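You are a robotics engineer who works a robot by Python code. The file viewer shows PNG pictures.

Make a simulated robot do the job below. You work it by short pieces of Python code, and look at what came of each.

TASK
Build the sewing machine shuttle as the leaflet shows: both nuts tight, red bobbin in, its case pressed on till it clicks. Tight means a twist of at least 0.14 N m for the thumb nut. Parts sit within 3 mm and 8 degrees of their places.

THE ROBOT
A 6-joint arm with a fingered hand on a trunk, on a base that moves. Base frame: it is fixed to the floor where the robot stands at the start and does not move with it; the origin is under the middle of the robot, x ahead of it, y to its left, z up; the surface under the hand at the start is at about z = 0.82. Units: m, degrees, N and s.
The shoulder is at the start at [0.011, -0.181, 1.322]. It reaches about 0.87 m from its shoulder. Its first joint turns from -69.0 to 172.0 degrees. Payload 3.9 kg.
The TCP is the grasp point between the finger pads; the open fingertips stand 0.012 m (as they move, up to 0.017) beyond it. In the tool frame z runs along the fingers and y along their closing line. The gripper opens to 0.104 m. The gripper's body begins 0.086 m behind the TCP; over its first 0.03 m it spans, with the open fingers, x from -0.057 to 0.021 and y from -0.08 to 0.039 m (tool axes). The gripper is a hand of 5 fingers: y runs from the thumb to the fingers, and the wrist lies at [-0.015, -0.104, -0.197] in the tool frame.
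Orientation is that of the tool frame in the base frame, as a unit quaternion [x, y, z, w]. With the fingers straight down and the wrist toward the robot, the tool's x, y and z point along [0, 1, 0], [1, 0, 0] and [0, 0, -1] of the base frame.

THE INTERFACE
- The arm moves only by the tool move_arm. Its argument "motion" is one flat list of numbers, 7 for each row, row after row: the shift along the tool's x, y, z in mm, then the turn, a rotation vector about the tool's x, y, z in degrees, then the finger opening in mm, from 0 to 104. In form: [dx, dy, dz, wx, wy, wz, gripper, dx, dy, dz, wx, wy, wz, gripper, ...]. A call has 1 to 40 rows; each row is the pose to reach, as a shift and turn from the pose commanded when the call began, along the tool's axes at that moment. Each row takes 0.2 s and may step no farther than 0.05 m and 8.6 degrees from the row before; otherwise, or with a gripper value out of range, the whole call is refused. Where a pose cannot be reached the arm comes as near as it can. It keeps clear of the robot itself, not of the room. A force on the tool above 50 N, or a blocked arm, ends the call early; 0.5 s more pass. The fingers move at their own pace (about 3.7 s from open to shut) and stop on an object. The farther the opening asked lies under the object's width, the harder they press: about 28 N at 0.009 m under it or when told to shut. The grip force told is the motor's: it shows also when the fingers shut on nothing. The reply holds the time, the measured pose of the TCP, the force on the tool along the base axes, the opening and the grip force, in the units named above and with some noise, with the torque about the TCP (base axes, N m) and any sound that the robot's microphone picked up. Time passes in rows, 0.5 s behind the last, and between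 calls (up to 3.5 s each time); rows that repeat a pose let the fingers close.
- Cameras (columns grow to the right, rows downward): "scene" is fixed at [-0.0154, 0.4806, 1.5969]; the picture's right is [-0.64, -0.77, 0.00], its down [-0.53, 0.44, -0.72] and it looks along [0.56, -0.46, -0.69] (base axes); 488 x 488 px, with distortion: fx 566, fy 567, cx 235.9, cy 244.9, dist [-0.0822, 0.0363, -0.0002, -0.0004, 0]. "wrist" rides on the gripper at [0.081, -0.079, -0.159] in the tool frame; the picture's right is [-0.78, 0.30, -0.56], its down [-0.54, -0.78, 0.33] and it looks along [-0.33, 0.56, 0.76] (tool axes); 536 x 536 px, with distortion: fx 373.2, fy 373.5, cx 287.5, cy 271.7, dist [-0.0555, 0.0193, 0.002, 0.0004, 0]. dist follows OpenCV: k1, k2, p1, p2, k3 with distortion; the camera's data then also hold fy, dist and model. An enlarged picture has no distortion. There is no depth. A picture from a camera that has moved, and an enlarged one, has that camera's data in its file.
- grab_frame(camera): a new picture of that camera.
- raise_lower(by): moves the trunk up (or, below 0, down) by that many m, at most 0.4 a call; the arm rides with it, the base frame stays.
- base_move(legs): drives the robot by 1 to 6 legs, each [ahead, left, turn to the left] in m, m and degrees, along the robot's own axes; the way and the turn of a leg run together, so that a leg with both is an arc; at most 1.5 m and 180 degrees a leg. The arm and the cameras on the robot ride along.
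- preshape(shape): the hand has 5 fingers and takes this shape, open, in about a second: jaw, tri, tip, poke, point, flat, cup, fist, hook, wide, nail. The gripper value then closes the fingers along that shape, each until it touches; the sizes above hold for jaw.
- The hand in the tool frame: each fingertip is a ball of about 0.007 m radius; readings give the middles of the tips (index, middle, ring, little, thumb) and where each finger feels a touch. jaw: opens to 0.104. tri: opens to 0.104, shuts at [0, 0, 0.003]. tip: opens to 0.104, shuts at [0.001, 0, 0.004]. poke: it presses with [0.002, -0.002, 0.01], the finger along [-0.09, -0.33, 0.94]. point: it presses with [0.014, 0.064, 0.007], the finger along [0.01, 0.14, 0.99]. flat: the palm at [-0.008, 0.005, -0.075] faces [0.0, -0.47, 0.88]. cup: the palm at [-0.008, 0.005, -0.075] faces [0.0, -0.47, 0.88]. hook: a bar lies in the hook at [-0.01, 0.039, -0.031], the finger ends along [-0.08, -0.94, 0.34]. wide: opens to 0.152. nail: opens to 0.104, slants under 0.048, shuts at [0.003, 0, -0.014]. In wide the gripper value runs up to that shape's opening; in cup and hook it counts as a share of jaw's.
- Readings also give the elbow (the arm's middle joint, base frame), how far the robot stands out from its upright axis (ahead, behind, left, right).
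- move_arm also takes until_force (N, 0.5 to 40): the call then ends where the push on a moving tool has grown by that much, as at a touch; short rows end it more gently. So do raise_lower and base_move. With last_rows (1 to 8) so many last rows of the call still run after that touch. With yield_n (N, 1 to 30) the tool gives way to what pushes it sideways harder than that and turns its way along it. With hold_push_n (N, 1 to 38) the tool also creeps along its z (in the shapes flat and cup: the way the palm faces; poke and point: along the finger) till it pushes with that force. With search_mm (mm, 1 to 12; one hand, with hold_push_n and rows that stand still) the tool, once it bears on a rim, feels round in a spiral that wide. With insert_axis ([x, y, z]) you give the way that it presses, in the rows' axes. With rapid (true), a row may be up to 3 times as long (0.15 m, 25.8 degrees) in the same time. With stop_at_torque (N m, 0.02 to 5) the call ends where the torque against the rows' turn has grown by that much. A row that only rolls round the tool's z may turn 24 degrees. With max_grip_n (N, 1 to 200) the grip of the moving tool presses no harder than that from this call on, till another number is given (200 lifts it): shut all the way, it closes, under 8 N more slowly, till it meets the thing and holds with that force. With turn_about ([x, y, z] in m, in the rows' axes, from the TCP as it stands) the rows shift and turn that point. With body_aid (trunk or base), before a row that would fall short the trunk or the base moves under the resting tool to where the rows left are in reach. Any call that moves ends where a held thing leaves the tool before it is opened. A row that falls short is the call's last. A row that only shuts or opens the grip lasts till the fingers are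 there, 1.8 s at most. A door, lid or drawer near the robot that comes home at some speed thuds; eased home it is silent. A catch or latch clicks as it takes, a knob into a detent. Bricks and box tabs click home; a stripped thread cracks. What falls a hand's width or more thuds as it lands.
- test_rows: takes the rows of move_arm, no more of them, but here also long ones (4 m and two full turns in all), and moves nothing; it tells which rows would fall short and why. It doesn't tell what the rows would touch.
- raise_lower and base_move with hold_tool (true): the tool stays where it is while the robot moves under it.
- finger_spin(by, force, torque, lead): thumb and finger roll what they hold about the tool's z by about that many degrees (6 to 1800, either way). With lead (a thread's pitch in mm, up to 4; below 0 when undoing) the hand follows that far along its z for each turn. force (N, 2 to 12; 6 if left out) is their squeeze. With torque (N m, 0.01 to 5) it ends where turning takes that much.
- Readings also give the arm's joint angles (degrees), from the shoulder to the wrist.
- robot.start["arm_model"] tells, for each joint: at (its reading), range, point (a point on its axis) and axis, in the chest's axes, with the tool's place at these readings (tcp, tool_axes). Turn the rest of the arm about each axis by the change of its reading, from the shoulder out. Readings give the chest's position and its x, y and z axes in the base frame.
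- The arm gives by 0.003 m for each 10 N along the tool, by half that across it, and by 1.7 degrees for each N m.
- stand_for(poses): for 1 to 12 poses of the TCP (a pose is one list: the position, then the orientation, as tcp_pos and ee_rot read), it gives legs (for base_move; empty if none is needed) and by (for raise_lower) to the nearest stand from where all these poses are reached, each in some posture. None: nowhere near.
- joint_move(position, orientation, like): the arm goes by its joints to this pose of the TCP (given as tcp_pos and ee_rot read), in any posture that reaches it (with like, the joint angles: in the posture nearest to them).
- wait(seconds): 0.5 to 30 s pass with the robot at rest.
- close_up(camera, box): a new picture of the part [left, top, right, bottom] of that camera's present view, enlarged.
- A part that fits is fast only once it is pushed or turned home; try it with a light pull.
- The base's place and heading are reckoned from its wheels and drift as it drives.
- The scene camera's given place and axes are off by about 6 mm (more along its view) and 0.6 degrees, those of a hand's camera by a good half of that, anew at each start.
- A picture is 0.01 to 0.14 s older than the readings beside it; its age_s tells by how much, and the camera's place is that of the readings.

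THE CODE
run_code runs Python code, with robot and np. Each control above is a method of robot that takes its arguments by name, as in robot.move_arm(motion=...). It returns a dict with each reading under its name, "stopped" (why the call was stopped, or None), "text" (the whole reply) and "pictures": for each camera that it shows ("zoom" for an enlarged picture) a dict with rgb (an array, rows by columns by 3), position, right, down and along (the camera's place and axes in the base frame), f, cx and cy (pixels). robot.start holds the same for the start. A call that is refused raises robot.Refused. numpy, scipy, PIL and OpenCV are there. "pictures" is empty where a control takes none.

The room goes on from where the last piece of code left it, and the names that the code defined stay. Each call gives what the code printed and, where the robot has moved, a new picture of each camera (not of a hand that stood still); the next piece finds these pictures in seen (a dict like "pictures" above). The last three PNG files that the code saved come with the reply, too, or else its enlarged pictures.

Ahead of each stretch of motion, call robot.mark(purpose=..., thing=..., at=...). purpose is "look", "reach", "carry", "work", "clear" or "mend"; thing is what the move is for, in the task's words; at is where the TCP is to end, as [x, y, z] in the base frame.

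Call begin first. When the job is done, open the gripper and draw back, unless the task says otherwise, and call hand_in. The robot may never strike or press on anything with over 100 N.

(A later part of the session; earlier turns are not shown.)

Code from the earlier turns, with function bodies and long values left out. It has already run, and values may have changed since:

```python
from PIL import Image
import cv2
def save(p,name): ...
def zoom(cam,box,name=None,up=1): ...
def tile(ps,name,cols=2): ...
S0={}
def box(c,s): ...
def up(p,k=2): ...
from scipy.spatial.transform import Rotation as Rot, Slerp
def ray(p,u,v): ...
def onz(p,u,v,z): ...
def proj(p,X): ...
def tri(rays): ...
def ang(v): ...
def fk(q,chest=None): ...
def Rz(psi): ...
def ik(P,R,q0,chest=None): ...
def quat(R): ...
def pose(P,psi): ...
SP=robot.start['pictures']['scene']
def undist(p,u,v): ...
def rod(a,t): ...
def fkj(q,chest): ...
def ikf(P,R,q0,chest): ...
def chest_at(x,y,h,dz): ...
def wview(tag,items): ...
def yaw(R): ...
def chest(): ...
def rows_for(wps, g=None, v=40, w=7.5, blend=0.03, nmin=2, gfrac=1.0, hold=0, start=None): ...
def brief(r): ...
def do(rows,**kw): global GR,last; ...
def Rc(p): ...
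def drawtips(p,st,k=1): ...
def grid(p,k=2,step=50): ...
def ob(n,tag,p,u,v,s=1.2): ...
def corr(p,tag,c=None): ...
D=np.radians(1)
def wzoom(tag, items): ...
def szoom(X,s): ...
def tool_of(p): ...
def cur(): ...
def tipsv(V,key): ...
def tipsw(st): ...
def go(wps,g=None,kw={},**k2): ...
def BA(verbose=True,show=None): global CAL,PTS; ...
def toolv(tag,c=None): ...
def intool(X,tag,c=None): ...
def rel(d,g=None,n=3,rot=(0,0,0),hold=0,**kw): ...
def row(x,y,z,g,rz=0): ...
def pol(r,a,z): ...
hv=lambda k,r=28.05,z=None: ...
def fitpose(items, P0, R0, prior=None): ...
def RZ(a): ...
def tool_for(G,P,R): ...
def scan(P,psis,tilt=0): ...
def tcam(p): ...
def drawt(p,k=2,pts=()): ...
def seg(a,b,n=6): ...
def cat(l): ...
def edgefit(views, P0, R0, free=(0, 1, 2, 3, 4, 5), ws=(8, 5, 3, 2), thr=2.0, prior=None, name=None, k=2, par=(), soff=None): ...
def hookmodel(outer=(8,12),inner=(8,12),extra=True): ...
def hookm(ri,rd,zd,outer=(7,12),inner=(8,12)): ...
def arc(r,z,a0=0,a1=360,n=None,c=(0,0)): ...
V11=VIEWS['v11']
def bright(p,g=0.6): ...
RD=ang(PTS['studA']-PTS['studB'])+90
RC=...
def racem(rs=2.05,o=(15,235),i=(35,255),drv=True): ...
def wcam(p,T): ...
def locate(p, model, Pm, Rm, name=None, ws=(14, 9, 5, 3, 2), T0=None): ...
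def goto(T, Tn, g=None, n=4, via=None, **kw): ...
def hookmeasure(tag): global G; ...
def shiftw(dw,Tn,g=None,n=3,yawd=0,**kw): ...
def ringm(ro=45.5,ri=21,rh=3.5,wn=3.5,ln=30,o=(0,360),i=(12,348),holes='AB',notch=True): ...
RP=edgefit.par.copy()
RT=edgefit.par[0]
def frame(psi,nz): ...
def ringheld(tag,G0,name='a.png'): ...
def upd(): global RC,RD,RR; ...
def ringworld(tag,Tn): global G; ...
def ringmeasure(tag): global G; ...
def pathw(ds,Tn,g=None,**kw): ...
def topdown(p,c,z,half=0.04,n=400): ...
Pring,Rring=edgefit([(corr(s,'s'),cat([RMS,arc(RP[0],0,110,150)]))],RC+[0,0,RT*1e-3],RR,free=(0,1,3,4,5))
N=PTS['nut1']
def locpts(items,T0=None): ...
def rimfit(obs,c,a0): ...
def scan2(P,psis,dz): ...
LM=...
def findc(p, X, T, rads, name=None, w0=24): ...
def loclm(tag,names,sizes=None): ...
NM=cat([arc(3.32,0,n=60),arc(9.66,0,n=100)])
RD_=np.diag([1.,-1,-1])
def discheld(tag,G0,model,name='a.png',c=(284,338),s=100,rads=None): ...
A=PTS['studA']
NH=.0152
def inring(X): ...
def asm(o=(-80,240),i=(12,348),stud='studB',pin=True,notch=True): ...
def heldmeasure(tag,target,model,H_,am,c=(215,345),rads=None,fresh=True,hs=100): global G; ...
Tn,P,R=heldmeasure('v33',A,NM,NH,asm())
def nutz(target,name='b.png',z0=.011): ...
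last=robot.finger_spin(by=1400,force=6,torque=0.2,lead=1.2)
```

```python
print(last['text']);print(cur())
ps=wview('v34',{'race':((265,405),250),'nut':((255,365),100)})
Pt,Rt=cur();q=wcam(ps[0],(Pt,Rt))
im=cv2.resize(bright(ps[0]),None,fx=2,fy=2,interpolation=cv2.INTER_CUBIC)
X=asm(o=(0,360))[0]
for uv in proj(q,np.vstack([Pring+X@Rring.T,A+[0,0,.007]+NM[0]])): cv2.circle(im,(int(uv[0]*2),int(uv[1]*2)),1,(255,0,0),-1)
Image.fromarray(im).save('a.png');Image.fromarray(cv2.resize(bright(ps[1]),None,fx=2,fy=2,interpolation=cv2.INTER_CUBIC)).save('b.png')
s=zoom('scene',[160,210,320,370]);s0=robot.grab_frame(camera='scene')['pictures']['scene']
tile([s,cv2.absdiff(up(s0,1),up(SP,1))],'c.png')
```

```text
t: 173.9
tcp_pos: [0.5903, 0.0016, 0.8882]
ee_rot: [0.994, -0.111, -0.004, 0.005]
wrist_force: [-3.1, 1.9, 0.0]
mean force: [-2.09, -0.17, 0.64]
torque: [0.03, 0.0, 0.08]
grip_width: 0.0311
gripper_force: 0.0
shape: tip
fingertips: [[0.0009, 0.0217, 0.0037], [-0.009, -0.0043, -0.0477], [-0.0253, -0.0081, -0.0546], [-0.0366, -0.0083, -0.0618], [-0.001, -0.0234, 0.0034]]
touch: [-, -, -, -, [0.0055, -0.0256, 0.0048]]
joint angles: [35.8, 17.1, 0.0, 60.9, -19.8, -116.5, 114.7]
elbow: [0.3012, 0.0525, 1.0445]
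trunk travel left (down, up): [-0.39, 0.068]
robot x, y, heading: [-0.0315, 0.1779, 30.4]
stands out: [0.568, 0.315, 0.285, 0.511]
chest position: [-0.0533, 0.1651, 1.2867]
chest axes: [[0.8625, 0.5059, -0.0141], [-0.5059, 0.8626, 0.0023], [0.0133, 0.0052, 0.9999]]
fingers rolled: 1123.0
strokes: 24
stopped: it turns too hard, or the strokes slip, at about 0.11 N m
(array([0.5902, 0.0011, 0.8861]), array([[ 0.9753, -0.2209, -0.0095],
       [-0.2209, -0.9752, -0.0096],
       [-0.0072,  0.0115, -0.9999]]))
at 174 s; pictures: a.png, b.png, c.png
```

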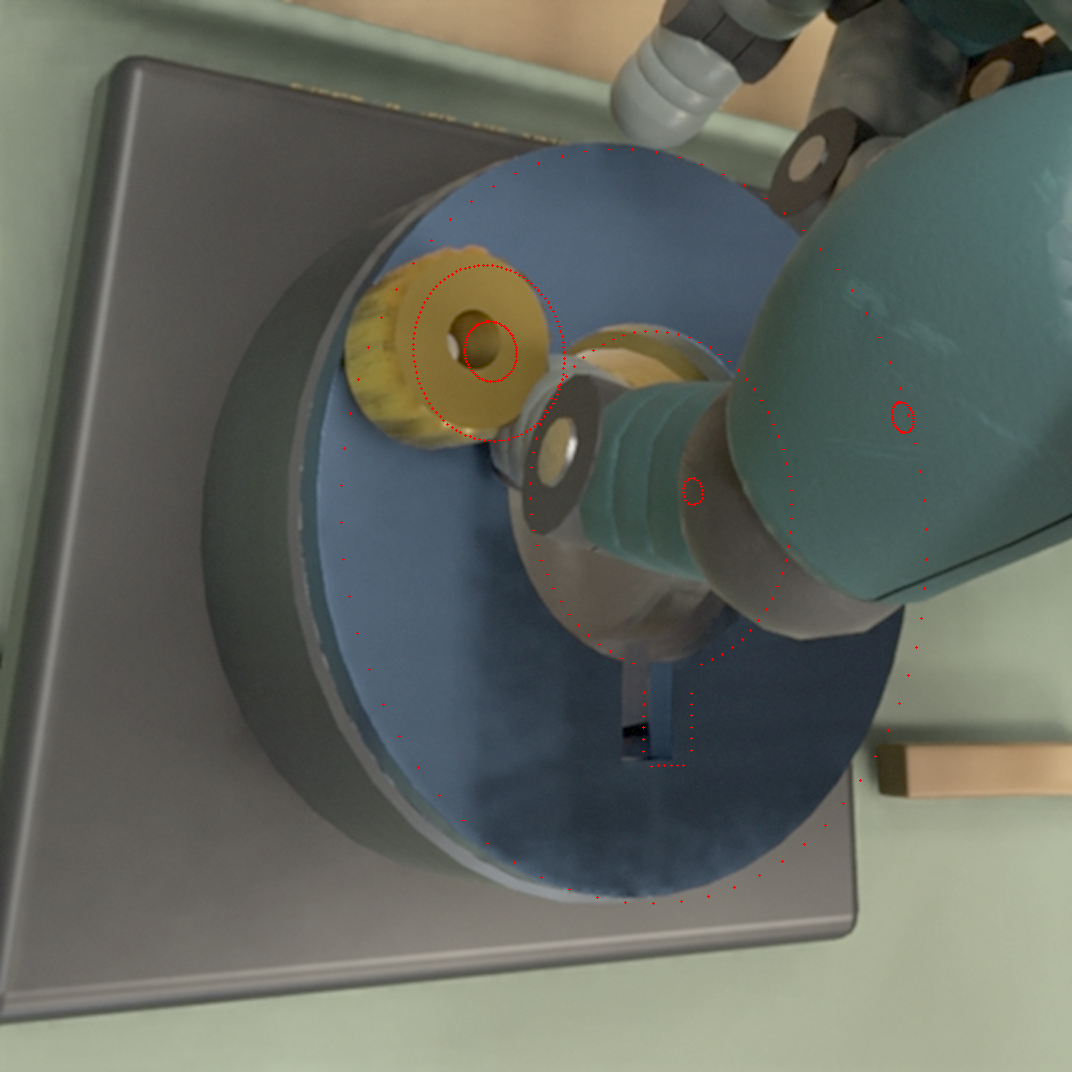

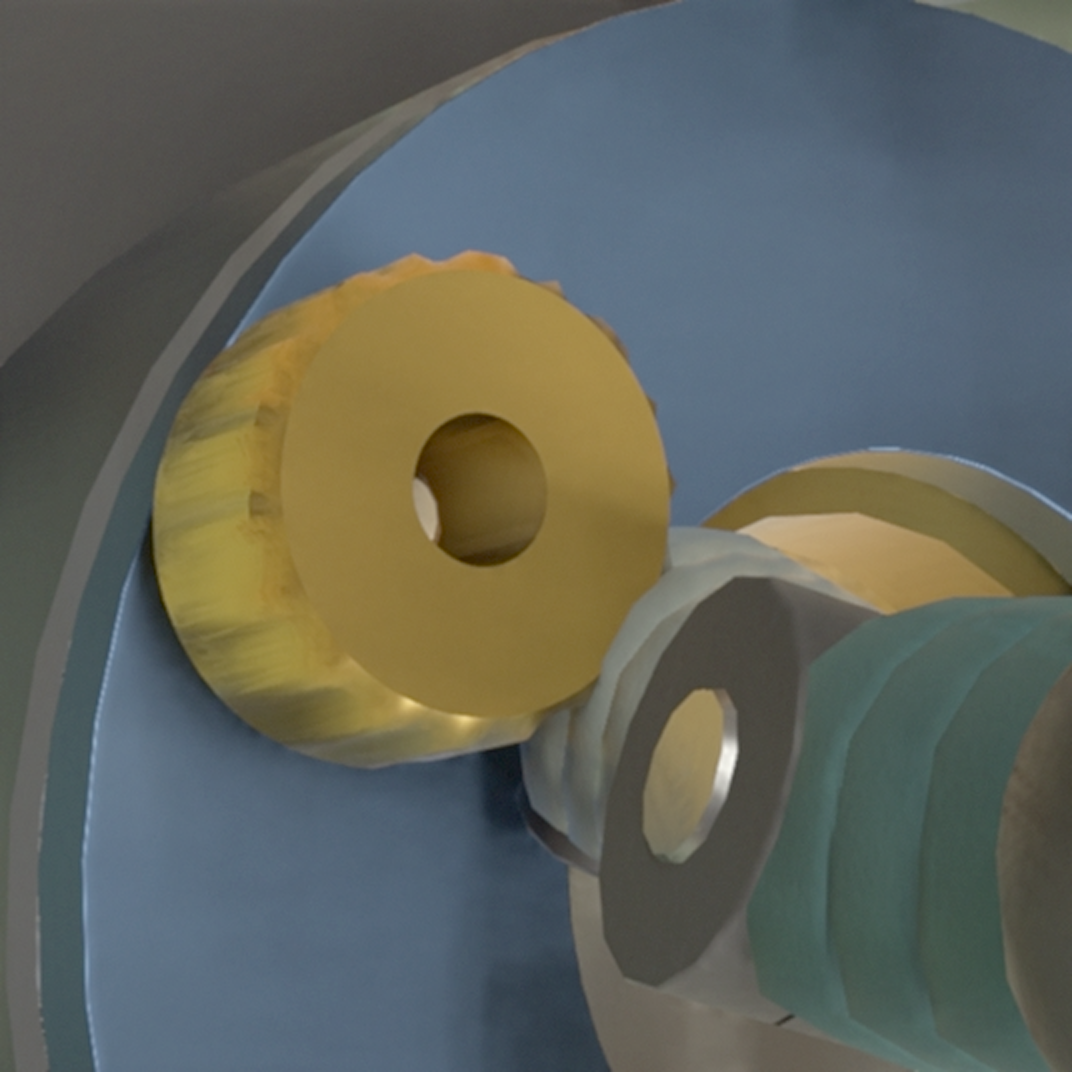

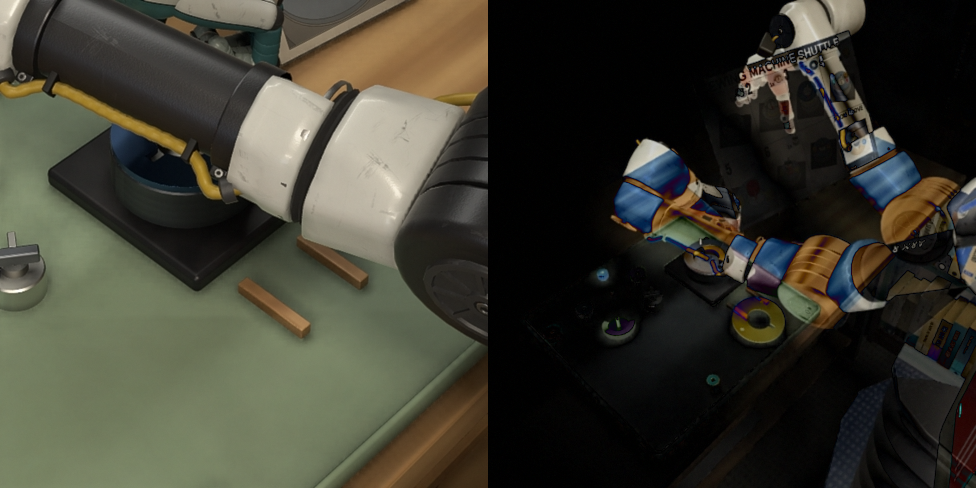

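```python
robot.mark(purpose='mend',thing='thumb nut',at=[float(A[0]),float(A[1]),0.888])
Pt,Rt=cur();th=Pt+Rt@np.array(last['fingertips'][4]);ft=np.array(last['fingertips'][4])
def about_thumb(psi,d): return (th+np.array(d)-Rz(psi)@ft,psi)
wps=[about_thumb(-92,[-.003,.0005,.003]),about_thumb(-72,[-.003,.0005,.024]),(A+[0,0,.03],-10),(A+[0,0,.007+.016],60)]
rows,mm=rows_for(wps,31,blend=0.004);tr=robot.test_rows(motion=[float(x) for r_ in rows for x in r_])['text'];print(len(rows),mm,tr)
q=last['joint angles']
for r_ in rows:
    P=Pt+Rt@np.array(r_[:3])*1e-3;R=Rt@Rot.from_rotvec(np.array(r_[3:6])*D).as_matrix();q,m=ikf(P,R,q,chest())
    tp=P+np.array(last['fingertips'])[[0,4]]@R.T
    print(round(yaw(R)),round(m,1),((tp-A)*1e3).round(0).ravel())
```

```text
25 0.3899188181862172 every row is in reach
fingertips at the last pose, as now bent (base frame): [[0.619, 0.04, 0.904], [0.615, 0.013, 0.955], [0.626, 0.001, 0.963], [0.636, -0.005, 0.97], [0.598, -0.001, 0.905]]
-100 0.4 [-21. -41.   1. -15.   3.   1.]
-94 2.0 [-18. -41.   2. -16.   4.   3.]
-87 3.9 [-13. -41.   8. -17.   4.   8.]
-80 5.8 [ -8. -40.  15. -17.   4.  15.]
-73 7.8 [ -3. -39.  22. -17.   4.  22.]
-66 10.4 [  1. -36.  24. -18.   5.  24.]
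-59 13.2 [  5. -33.  24. -20.   5.  25.]
-52 16.1 [  8. -29.  25. -21.   6.  25.]
-45 19.0 [ 11. -25.  25. -22.   6.  25.]
-38 21.9 [ 13. -21.  25. -23.   5.  25.]
-31 24.9 [ 16. -17.  25. -24.   5.  26.]
-24 28.0 [ 18. -12.  26. -24.   5.  26.]
-17 31.1 [ 20.  -8.  26. -24.   4.  26.]
-10 34.4 [ 21.  -4.  25. -24.   2.  26.]
-3 37.9 [ 21.  -1.  25. -24.  -0.  25.]
4 41.4 [ 21.   2.  25. -23.  -3.  25.]
11 43.3 [ 21.   5.  24. -23.  -5.  24.]
18 43.7 [ 20.   8.  24. -22.  -8.  24.]
25 44.5 [ 19.  10.  23. -21. -11.  23.]
32 45.8 [ 18.  12.  22. -19. -13.  22.]
39 47.7 [ 16.  14.  21. -18. -15.  22.]
46 50.0 [ 14.  16.  21. -16. -18.  21.]
53 49.3 [ 12.  18.  20. -13. -19.  20.]
58 46.9 [ 11.  19.  19. -12. -20.  20.]
60 45.9 [ 10.  19.  19. -11. -21.  20.]
at 174 s; pictures: scene, wrist
```

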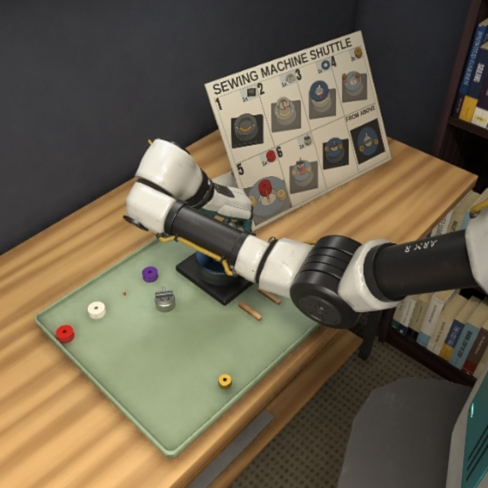

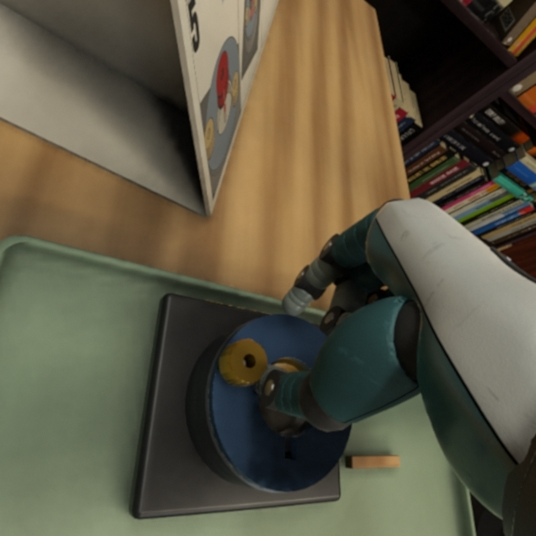

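```python
do(rows);print(cur()[0])
nutz(A,'c.png',z0=.007)
p=wview('v35',{'race':((215,345),250)})[0]
s=szoom(RC+[0,0,.008],66)
Pring,Rring=edgefit([(corr(s,'s'),cat([ringm(*RP,o=(-90,190),holes=''),arc(RP[0],-RT,-30,120)]))],Pring,Rring,free=(0,1,3,4,5),name='b.png');print((Pring-RC)*1e3,Rring[:,2],ang(Rring[:,0])-RD)
for n,r_ in(('pin',1.55),('studB',2.01)):
    P,_=edgefit([(corr(s,'s'),arc(r_,0,n=20))],PTS[n],np.eye(3),free=(0,1),ws=(4,2));print(n,(P-PTS[n])*1e3)
Tn=locate(p,asm(),Pring,Rring,name='a.png');print((A+[0,0,.007]-Tn[0])@Tn[1]*1e3)
```

```text
t 179.3 stop: None tcp [0.6081, 0.021, 0.9089] yaw 59.9 z [ 0.004  0.001 -1.   ] F [-0.5, 0.1, 0.4] T [-0.01, 0.02, 0.0] grip 0.0326 0.1
   fingertips: [[0.0009, 0.0217, 0.0037], [-0.009, -0.0043, -0.0477], [-0.0253, -0.0081, -0.0546], [-0.0366, -0.0083, -0.0618], [0.001, -0.0222, 0.0027]] | joint angles: [11.8, 51.2, 0.0, 89.8, 69.5, -68.6, -31.4] | joints allow a turn about the tool's z of: [160.0, -70.0] | chest position: [-0.0513, 0.1634, 1.2864]
[0.608  0.0211 0.9065]
  edgefit n 80 / 80 med 0.24 par [1.01]
nut top above stud top mm 8.8 miss px 2.9
  edgefit n 170 / 171 med 0.24 par []
[ 0.942  -0.8076  4.6835] [-0.0014  0.0047  1.    ] -0.2106092607663328
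  edgefit n 19 / 20 med 0.22 par []
pin [ 1.0817 -0.4233  0.    ]
  edgefit n 19 / 20 med 0.13 par []
studB [ 1.1725 -0.2946  0.    ]
  edgefit n 185 / 199 med 0.47 par []
  tool fix [-0.97 -1.31  0.55] [ 0.26 -1.75 -1.17]
[-0.2733  1.3784 17.6943]
at 179 s; pictures: scene, wrist, c.png, b.png, a.png
```

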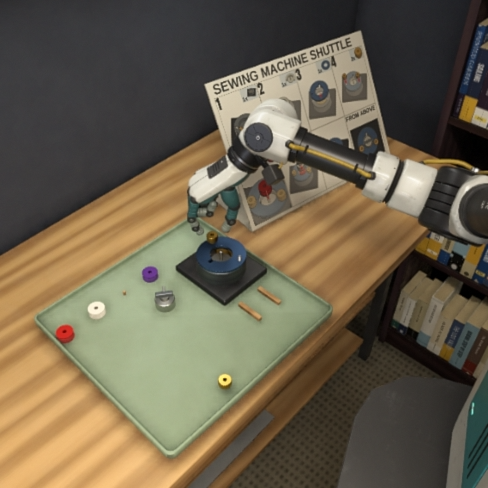

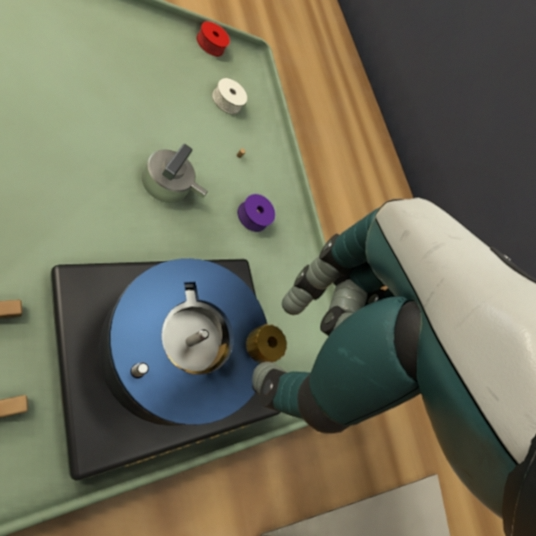

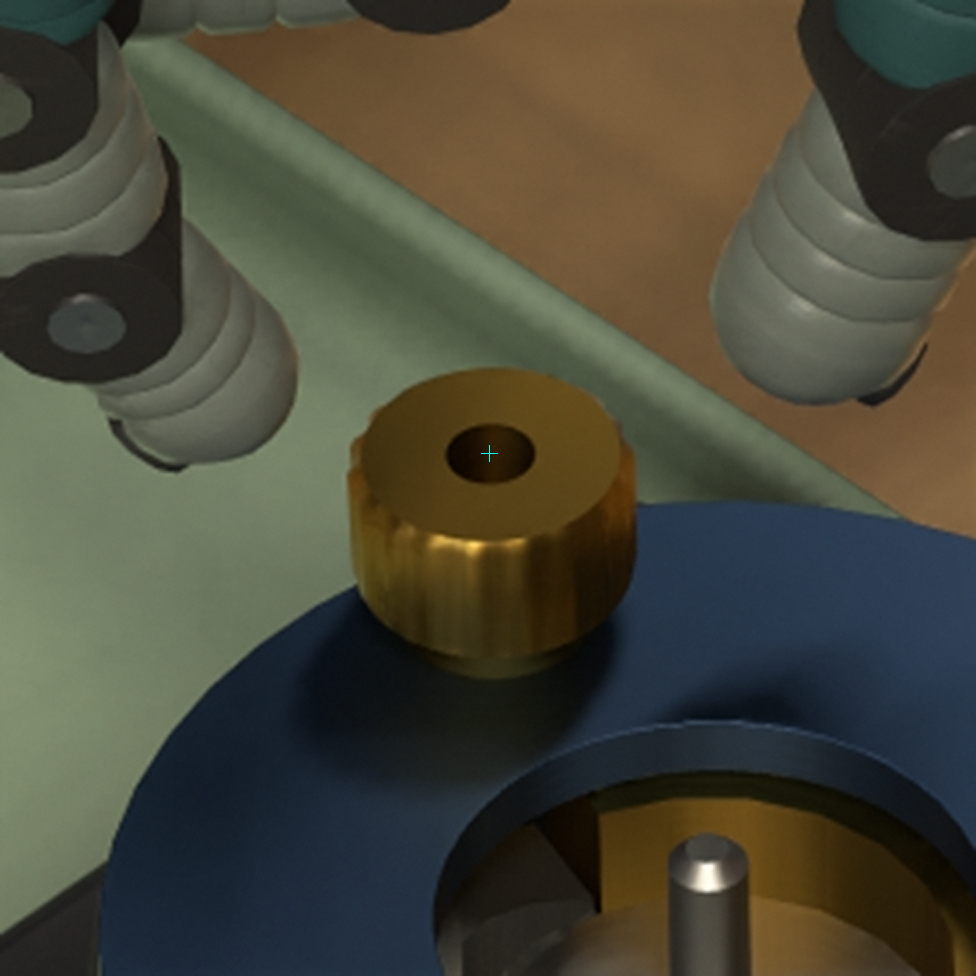

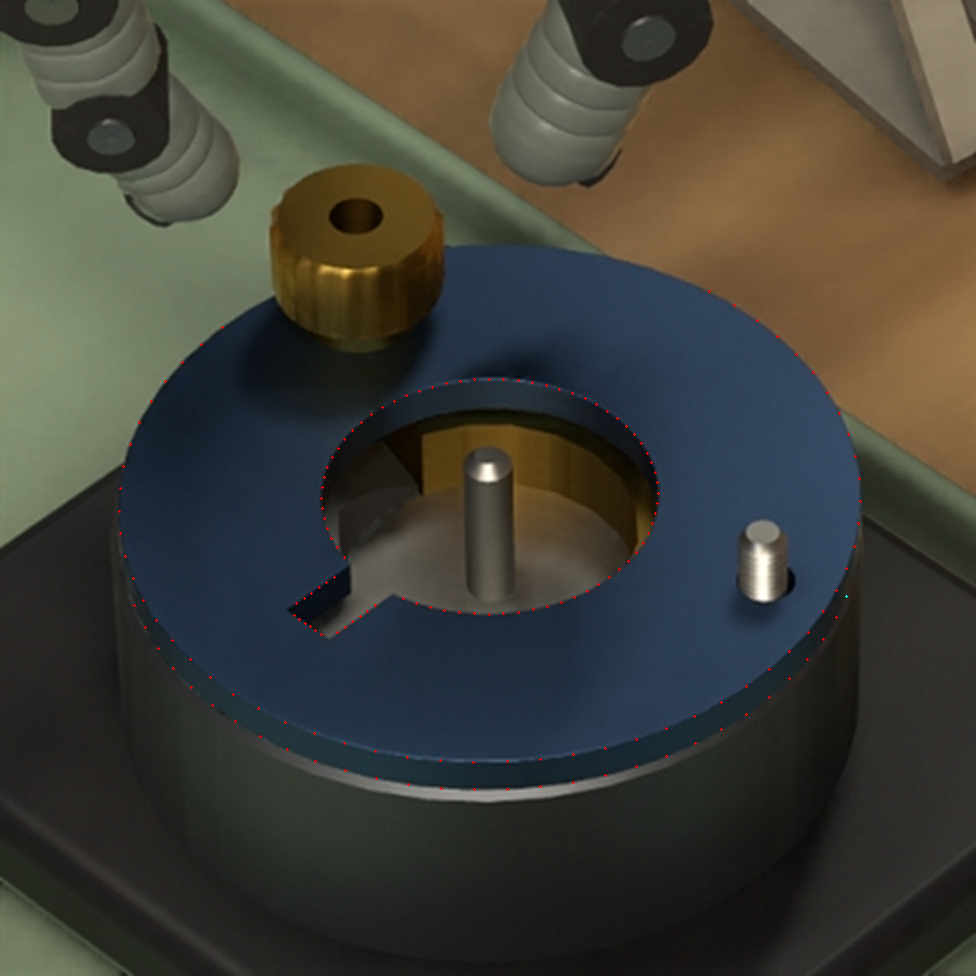

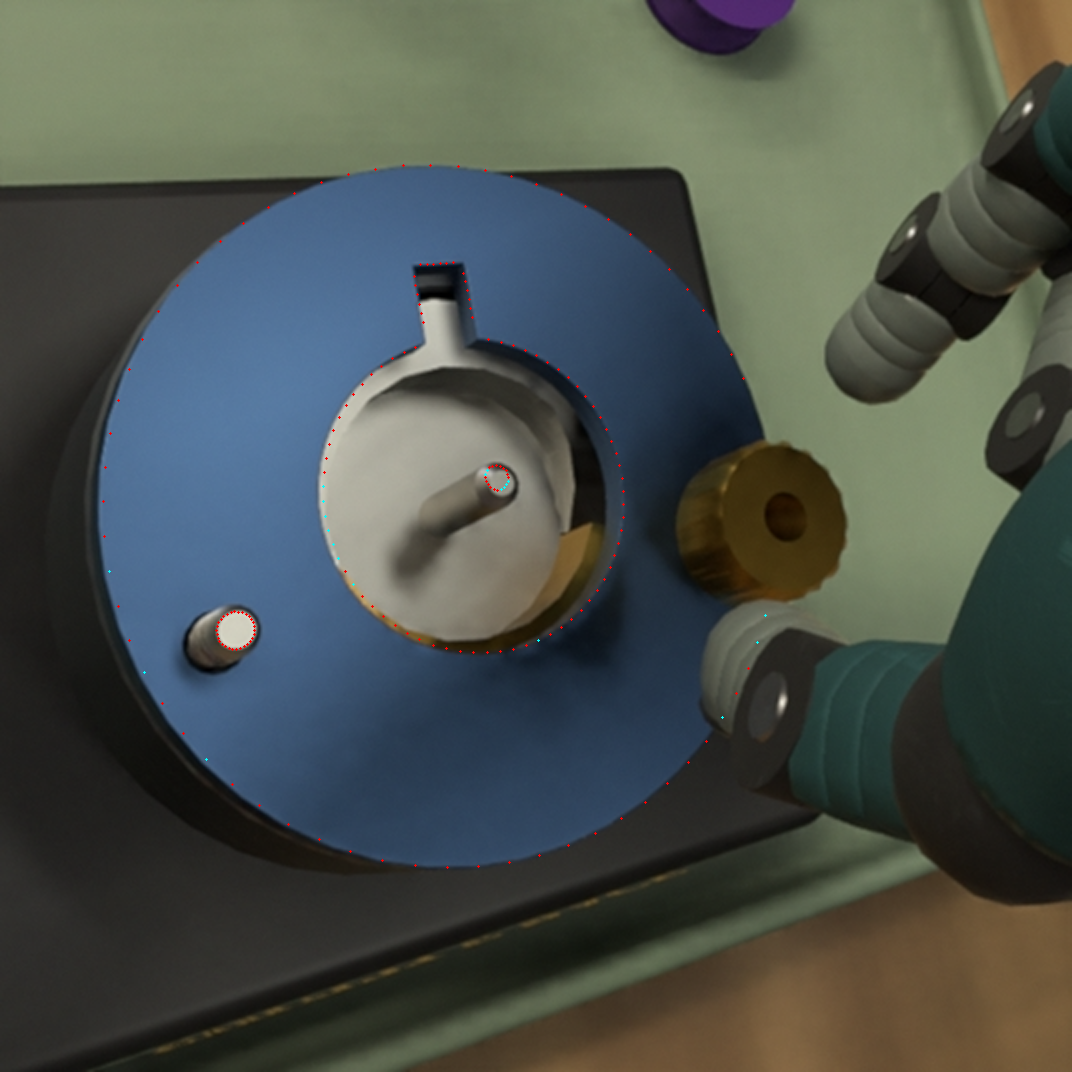

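```python
for n,r_ in(('pin',1.55),('studB',2.01)):
    PTS[n],_=edgefit([(corr(s,'s'),arc(r_,0,n=20))],PTS[n]+[.0011,-.0003,0],np.eye(3),free=(0,1),ws=(3,2))
Pring,Rring=edgefit([(corr(s,'s'),cat([ringm(*RP,o=(-90,190),holes=''),arc(RP[0],-RT,-30,120)]))],Pring,RZ(ang(Rring[:,0])),free=(0,1,5));print(Pring,ang(Rring[:,0]))
Tl=loclm('v35b',['purple','white','red'])
Tn=locate(p,asm(),Pring,Rring,name='a.png');print(Tl[0],Tn[0])
pn=wview('v35',{'held':((270,342),100)})[0];sn=szoom(A+[0,0,.005],40)
X,e=tri([ray(wcam(pn,Tn),*findc(pn,A+[.001,0,.0075],Tn,LM['nut1'])),ray(corr(sn,'s'),*findc(corr(sn,'s'),A+[.001,0,.0075],None,LM['nut1']))])
print(X,e,'above ring',X[2]-Pring[2],'dist B',np.linalg.norm((X-PTS['studB'])[:2]),ang(X-PTS['studB'])+90)
print((X-Tn[0])@Tn[1]*1e3);G=discheld('v35',((X-Tn[0])@Tn[1],RD_),NM,name='b.png',c=(270,342));print('wrist only above ring',(Tn[0]+Tn[1]@G[0]-Pring)[2])
print(inring(PTS['pin']),inring(PTS['studB']),inring(X))
```

```text
edgefit n 18 / 20 med 0.23 par []
  edgefit n 19 / 20 med 0.03 par []
  edgefit n 170 / 171 med 0.24 par []
[0.5737 0.0283 0.8742] 96.89512921031304
cam in tool [ 0.081 -0.079 -0.159]
  edgefit n 79 / 80 med 0.18 par [1.]
  edgefit n 80 / 80 med 0.23 par [1.]
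  edgefit n 80 / 80 med 0.25 par [1.]
  tool fix [-0.41 -0.03  0.47  0.02  0.    0.05] res [ 0.1  0.  -0.1  0.  -0.  -0.1]
  edgefit n 200 / 199 med 0.24 par []
  tool fix [ 0.24 -0.48  0.33] [-0.02  0.01 -0.08]
[0.6076 0.021  0.907 ] [0.6083 0.0206 0.9068]
  edgefit n 80 / 80 med 0.12 par [1.]
  edgefit n 80 / 80 med 0.24 par [1.]
[0.6099 0.0205 0.8901] [np.float64(1.3212382413081681e-05), np.float64(1.321238241306437e-05)] above ring 0.015957188000989664 dist B 0.069060880939356 96.97251841503517
[-1.3602  0.7157 16.719 ]
  edgefit n 78 / 80 med 0.18 par [1.]
  edgefit n 159 / 160 med 0.22 par []
held in tool [-1.13  0.48 16.2 ] [-0.006   0.0005 -1.    ] tilt 0.3
wrist only above ring 0.016472715921955094
[-0.2194 -0.4017  6.4649] [-12.2211  34.1415   8.2493] [-12.1278 -34.9194  15.9572]
at 179 s; pictures: a.png, b.png
```

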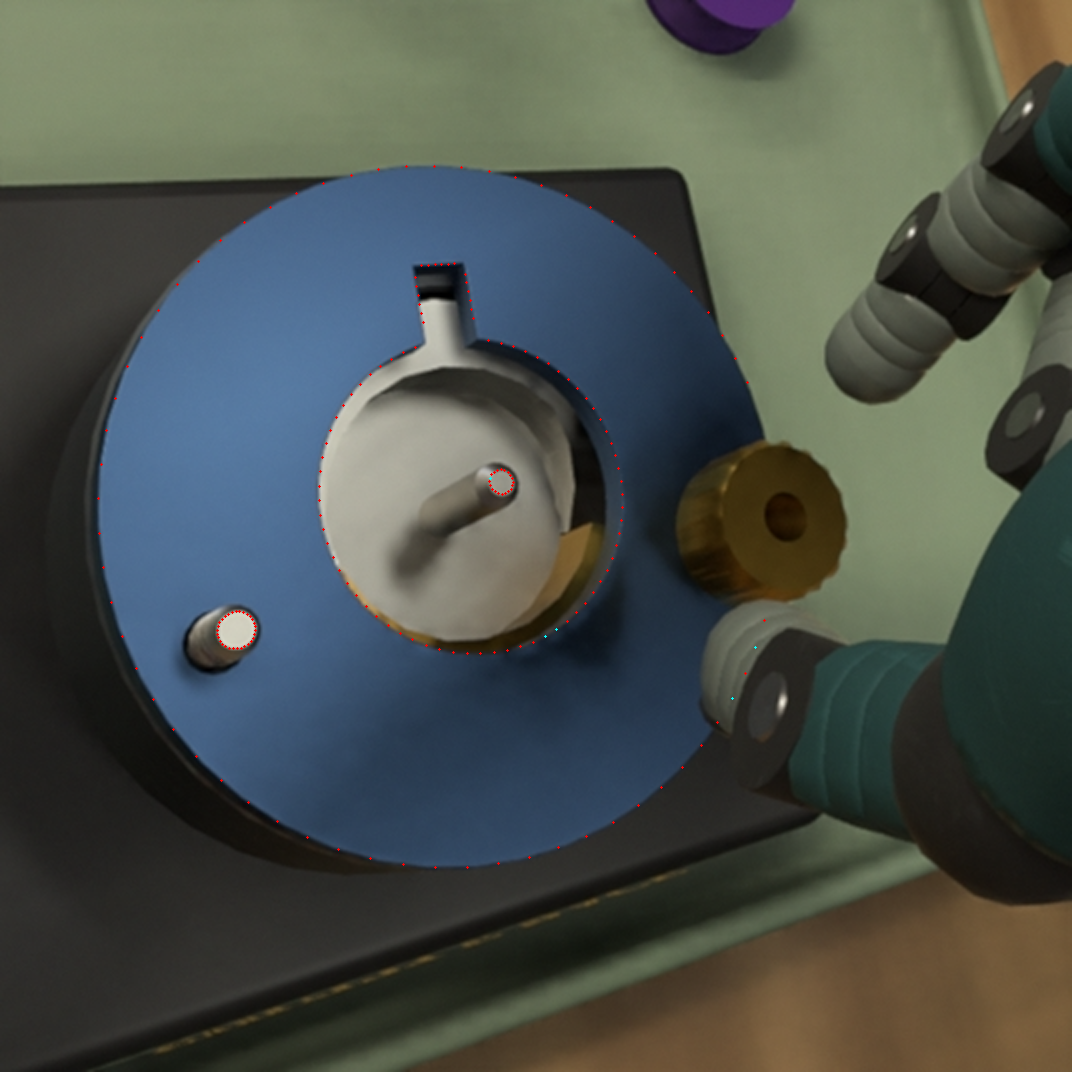

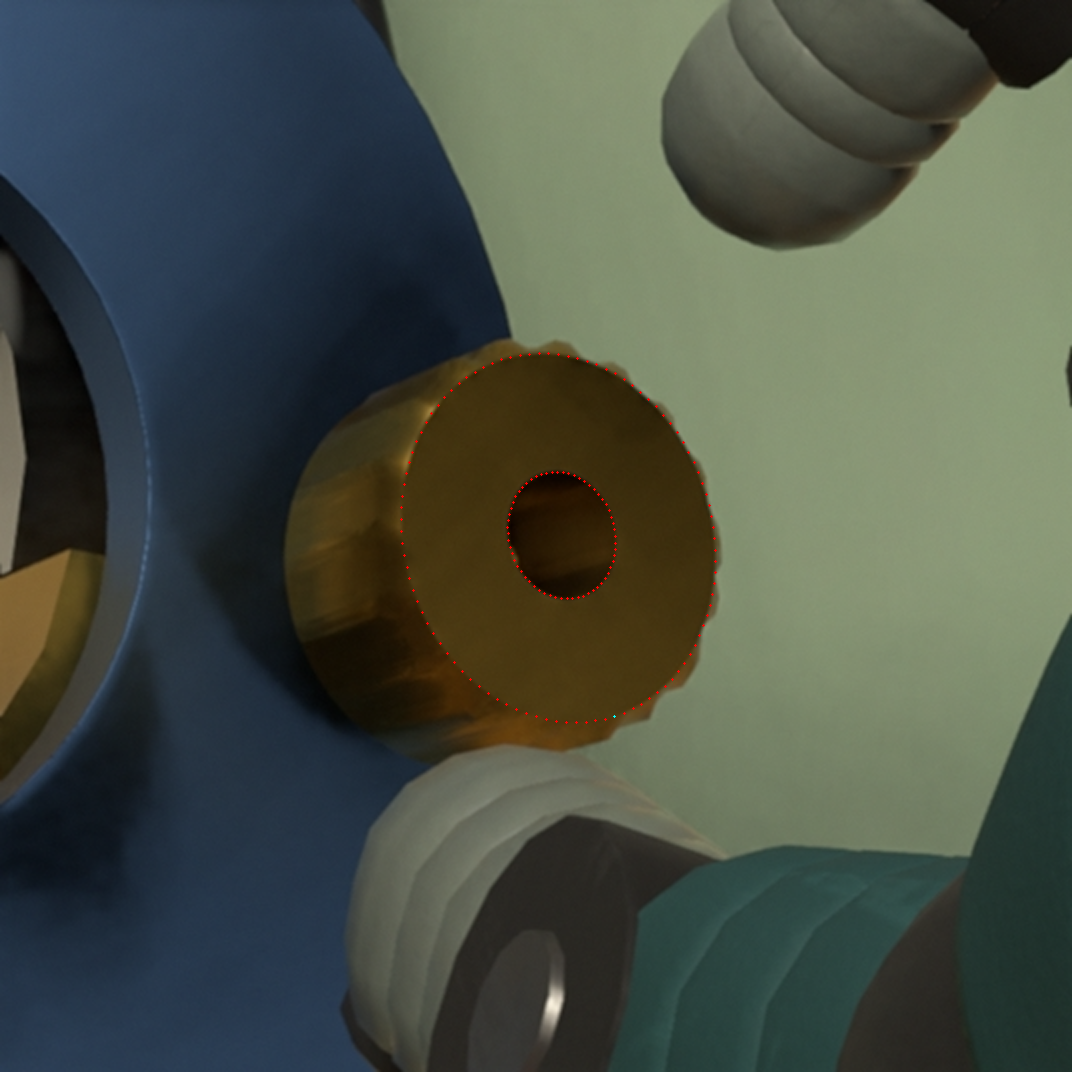

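```python
NA=X.copy();PTS['studA']=np.r_[X[:2],PTS['studB'][2]];A=PTS['studA'];upd()
N2=PTS['nut2']
def side(pc_,X,hw=55): a=ang(pc_['position']-X);return (a-hw,a+hw)
v1_=corr(V11['nut2'],'v11');v2_=corr(S0['nut1'],'s')
im=cv2.resize(bright(v1_),None,fx=2,fy=2,interpolation=cv2.INTER_CUBIC)
edgefit([(v1_,lambda r_,z_,r2,z2:cat([arc(r_,-z_,*side(v1_,N2,75)),arc(r2,-z2,*side(v1_,N2,80))]))],N2,np.eye(3),free=(),par=(7.5,15.2,10.6,10.5),name='a.png',ws=(10,6,3,2));cp=edgefit.par.copy()
edgefit([(v2_,lambda z_,z2:cat([arc(cp[0],-z_,*side(v2_,N,40)),arc(cp[2],-z2,*side(v2_,N,80))]))],N,np.eye(3),free=(),par=(15.2,10.5),name='b.png',ws=(4,3,2))
v3_=corr(sn,'s')
edgefit([(v3_,lambda z_,z2:cat([arc(cp[0],-z_,*side(v3_,NA,40)),arc(cp[2],-z2,*side(v3_,NA,80))]))],NA,np.eye(3),free=(),par=(15.2,10.5),name='c.png',ws=(4,3,2));
```

```text
RC [0.5741 0.0287 0.8695] 96.97251841503517 pin [ 0.1    -0.579  11.1456]
  edgefit n 62 / 62 med 0.31 par [ 7.47 15.95 10.4  11.1 ]
  edgefit n 48 / 48 med 0.05 par [15.99 11.26]
  edgefit n 47 / 48 med 0.22 par [14.15 11.31]
at 179 s; pictures: a.png, b.png, c.png
```

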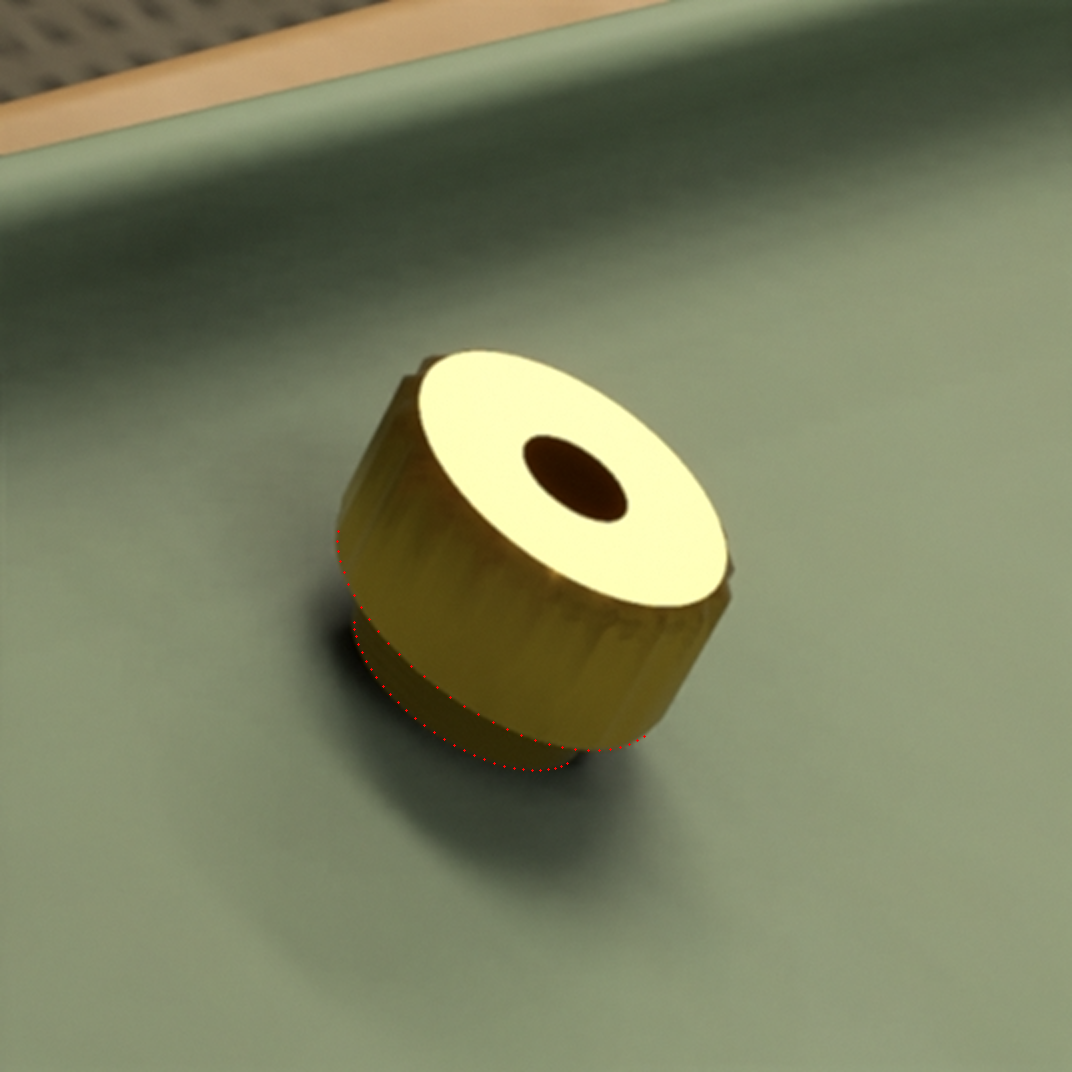

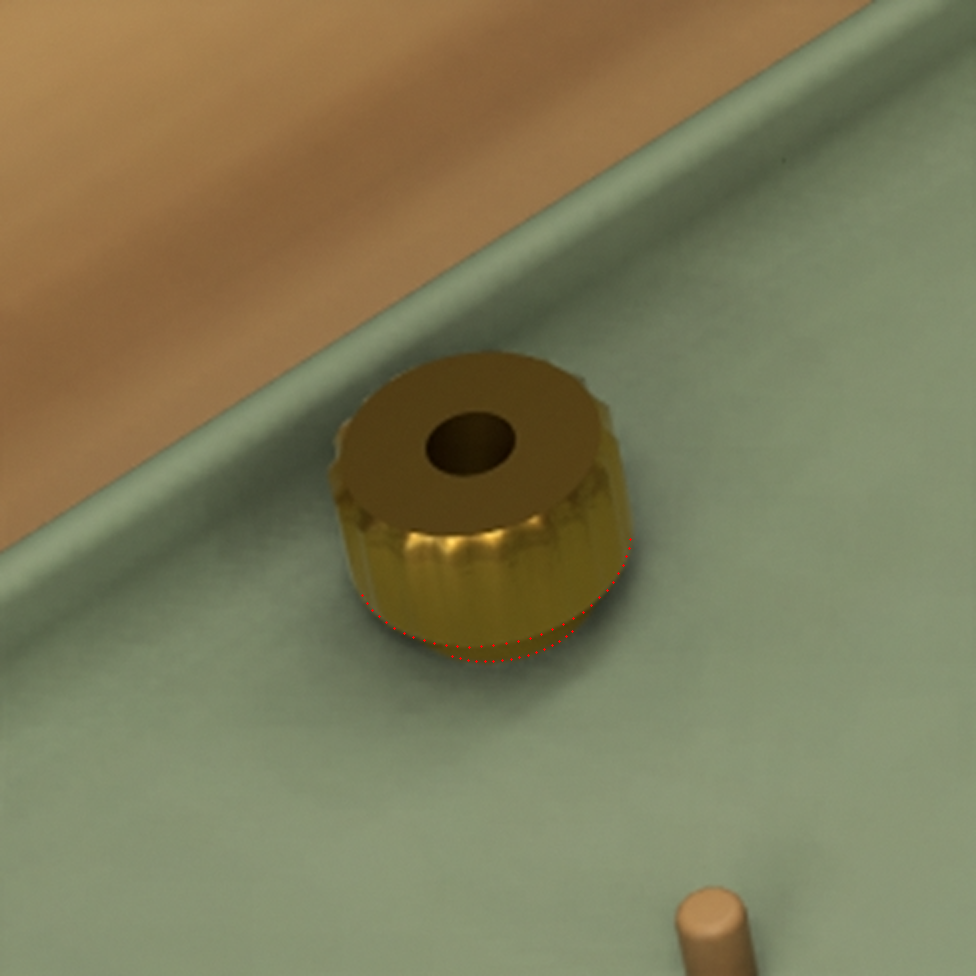

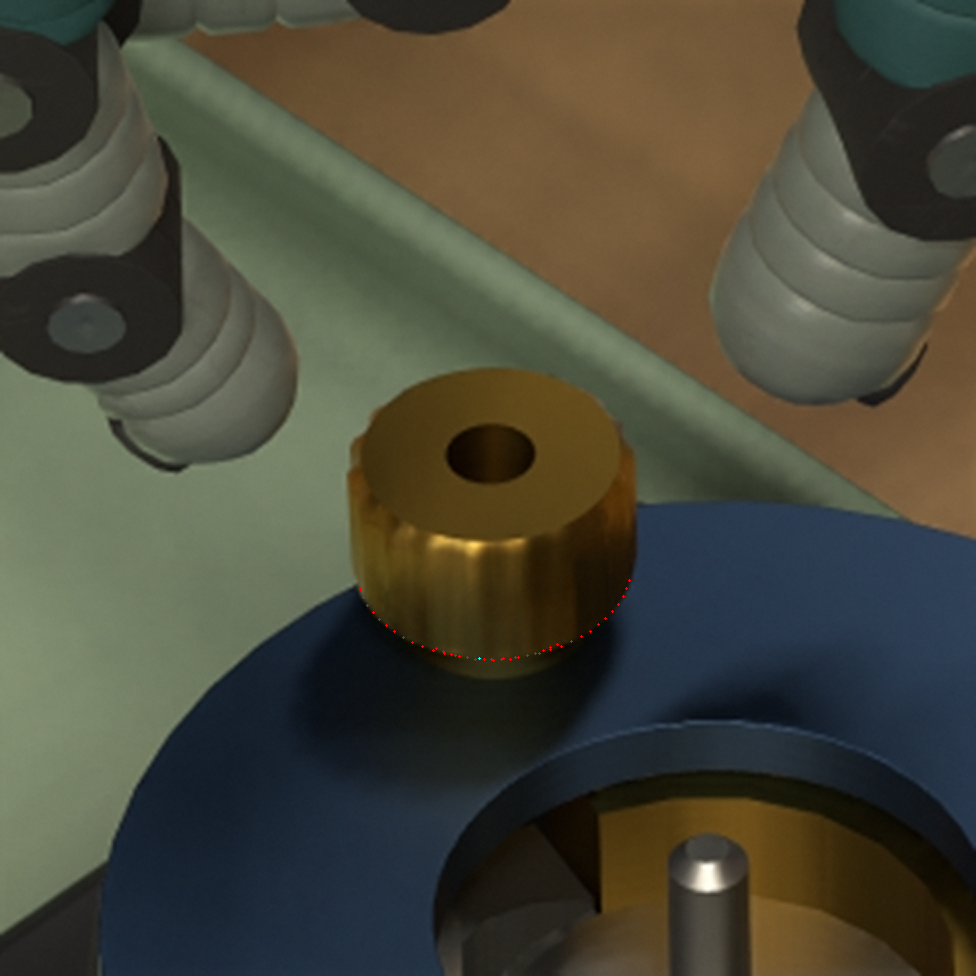

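```python
NH=.016
d=(NA-Tn[0])@Tn[1]*1e3-[0.1,0,-2.0];print(d)
do([row(d[0]*.8,d[1]*.8,d[2]*.3,31),row(d[0],d[1],d[2]*.7,31),row(*d,31)],until_force=3)
G=discheld('v36',(np.array([0,0,-.002]),RD_),NM)
```

```text
[-1.4602  0.7157 18.719 ]
t 180.4 stop: None tcp [0.611, 0.0192, 0.8885] yaw 59.6 z [ 0.002  0.001 -1.   ] F [0.4, 0.4, -0.3] T [0.05, 0.01, -0.01] grip 0.0326 0.0
   fingertips: [[0.0009, 0.0217, 0.0037], [-0.009, -0.0043, -0.0477], [-0.0253, -0.0081, -0.0546], [-0.0366, -0.0083, -0.0618], [0.001, -0.0222, 0.0027]] | joint angles: [12.3, 48.9, 0.0, 86.8, 68.2, -67.9, -34.0] | joints allow a turn about the tool's z of: [190.0, -60.0] | chest position: [-0.0513, 0.1634, 1.2864]
  edgefit n 79 / 80 med 0.23 par [1.01]
  edgefit n 156 / 160 med 0.13 par []
held in tool [ 1.17  0.36 -3.64] [-0.0068  0.0007 -1.    ] tilt 0.4
at 180 s; pictures: scene, wrist, a.png
```

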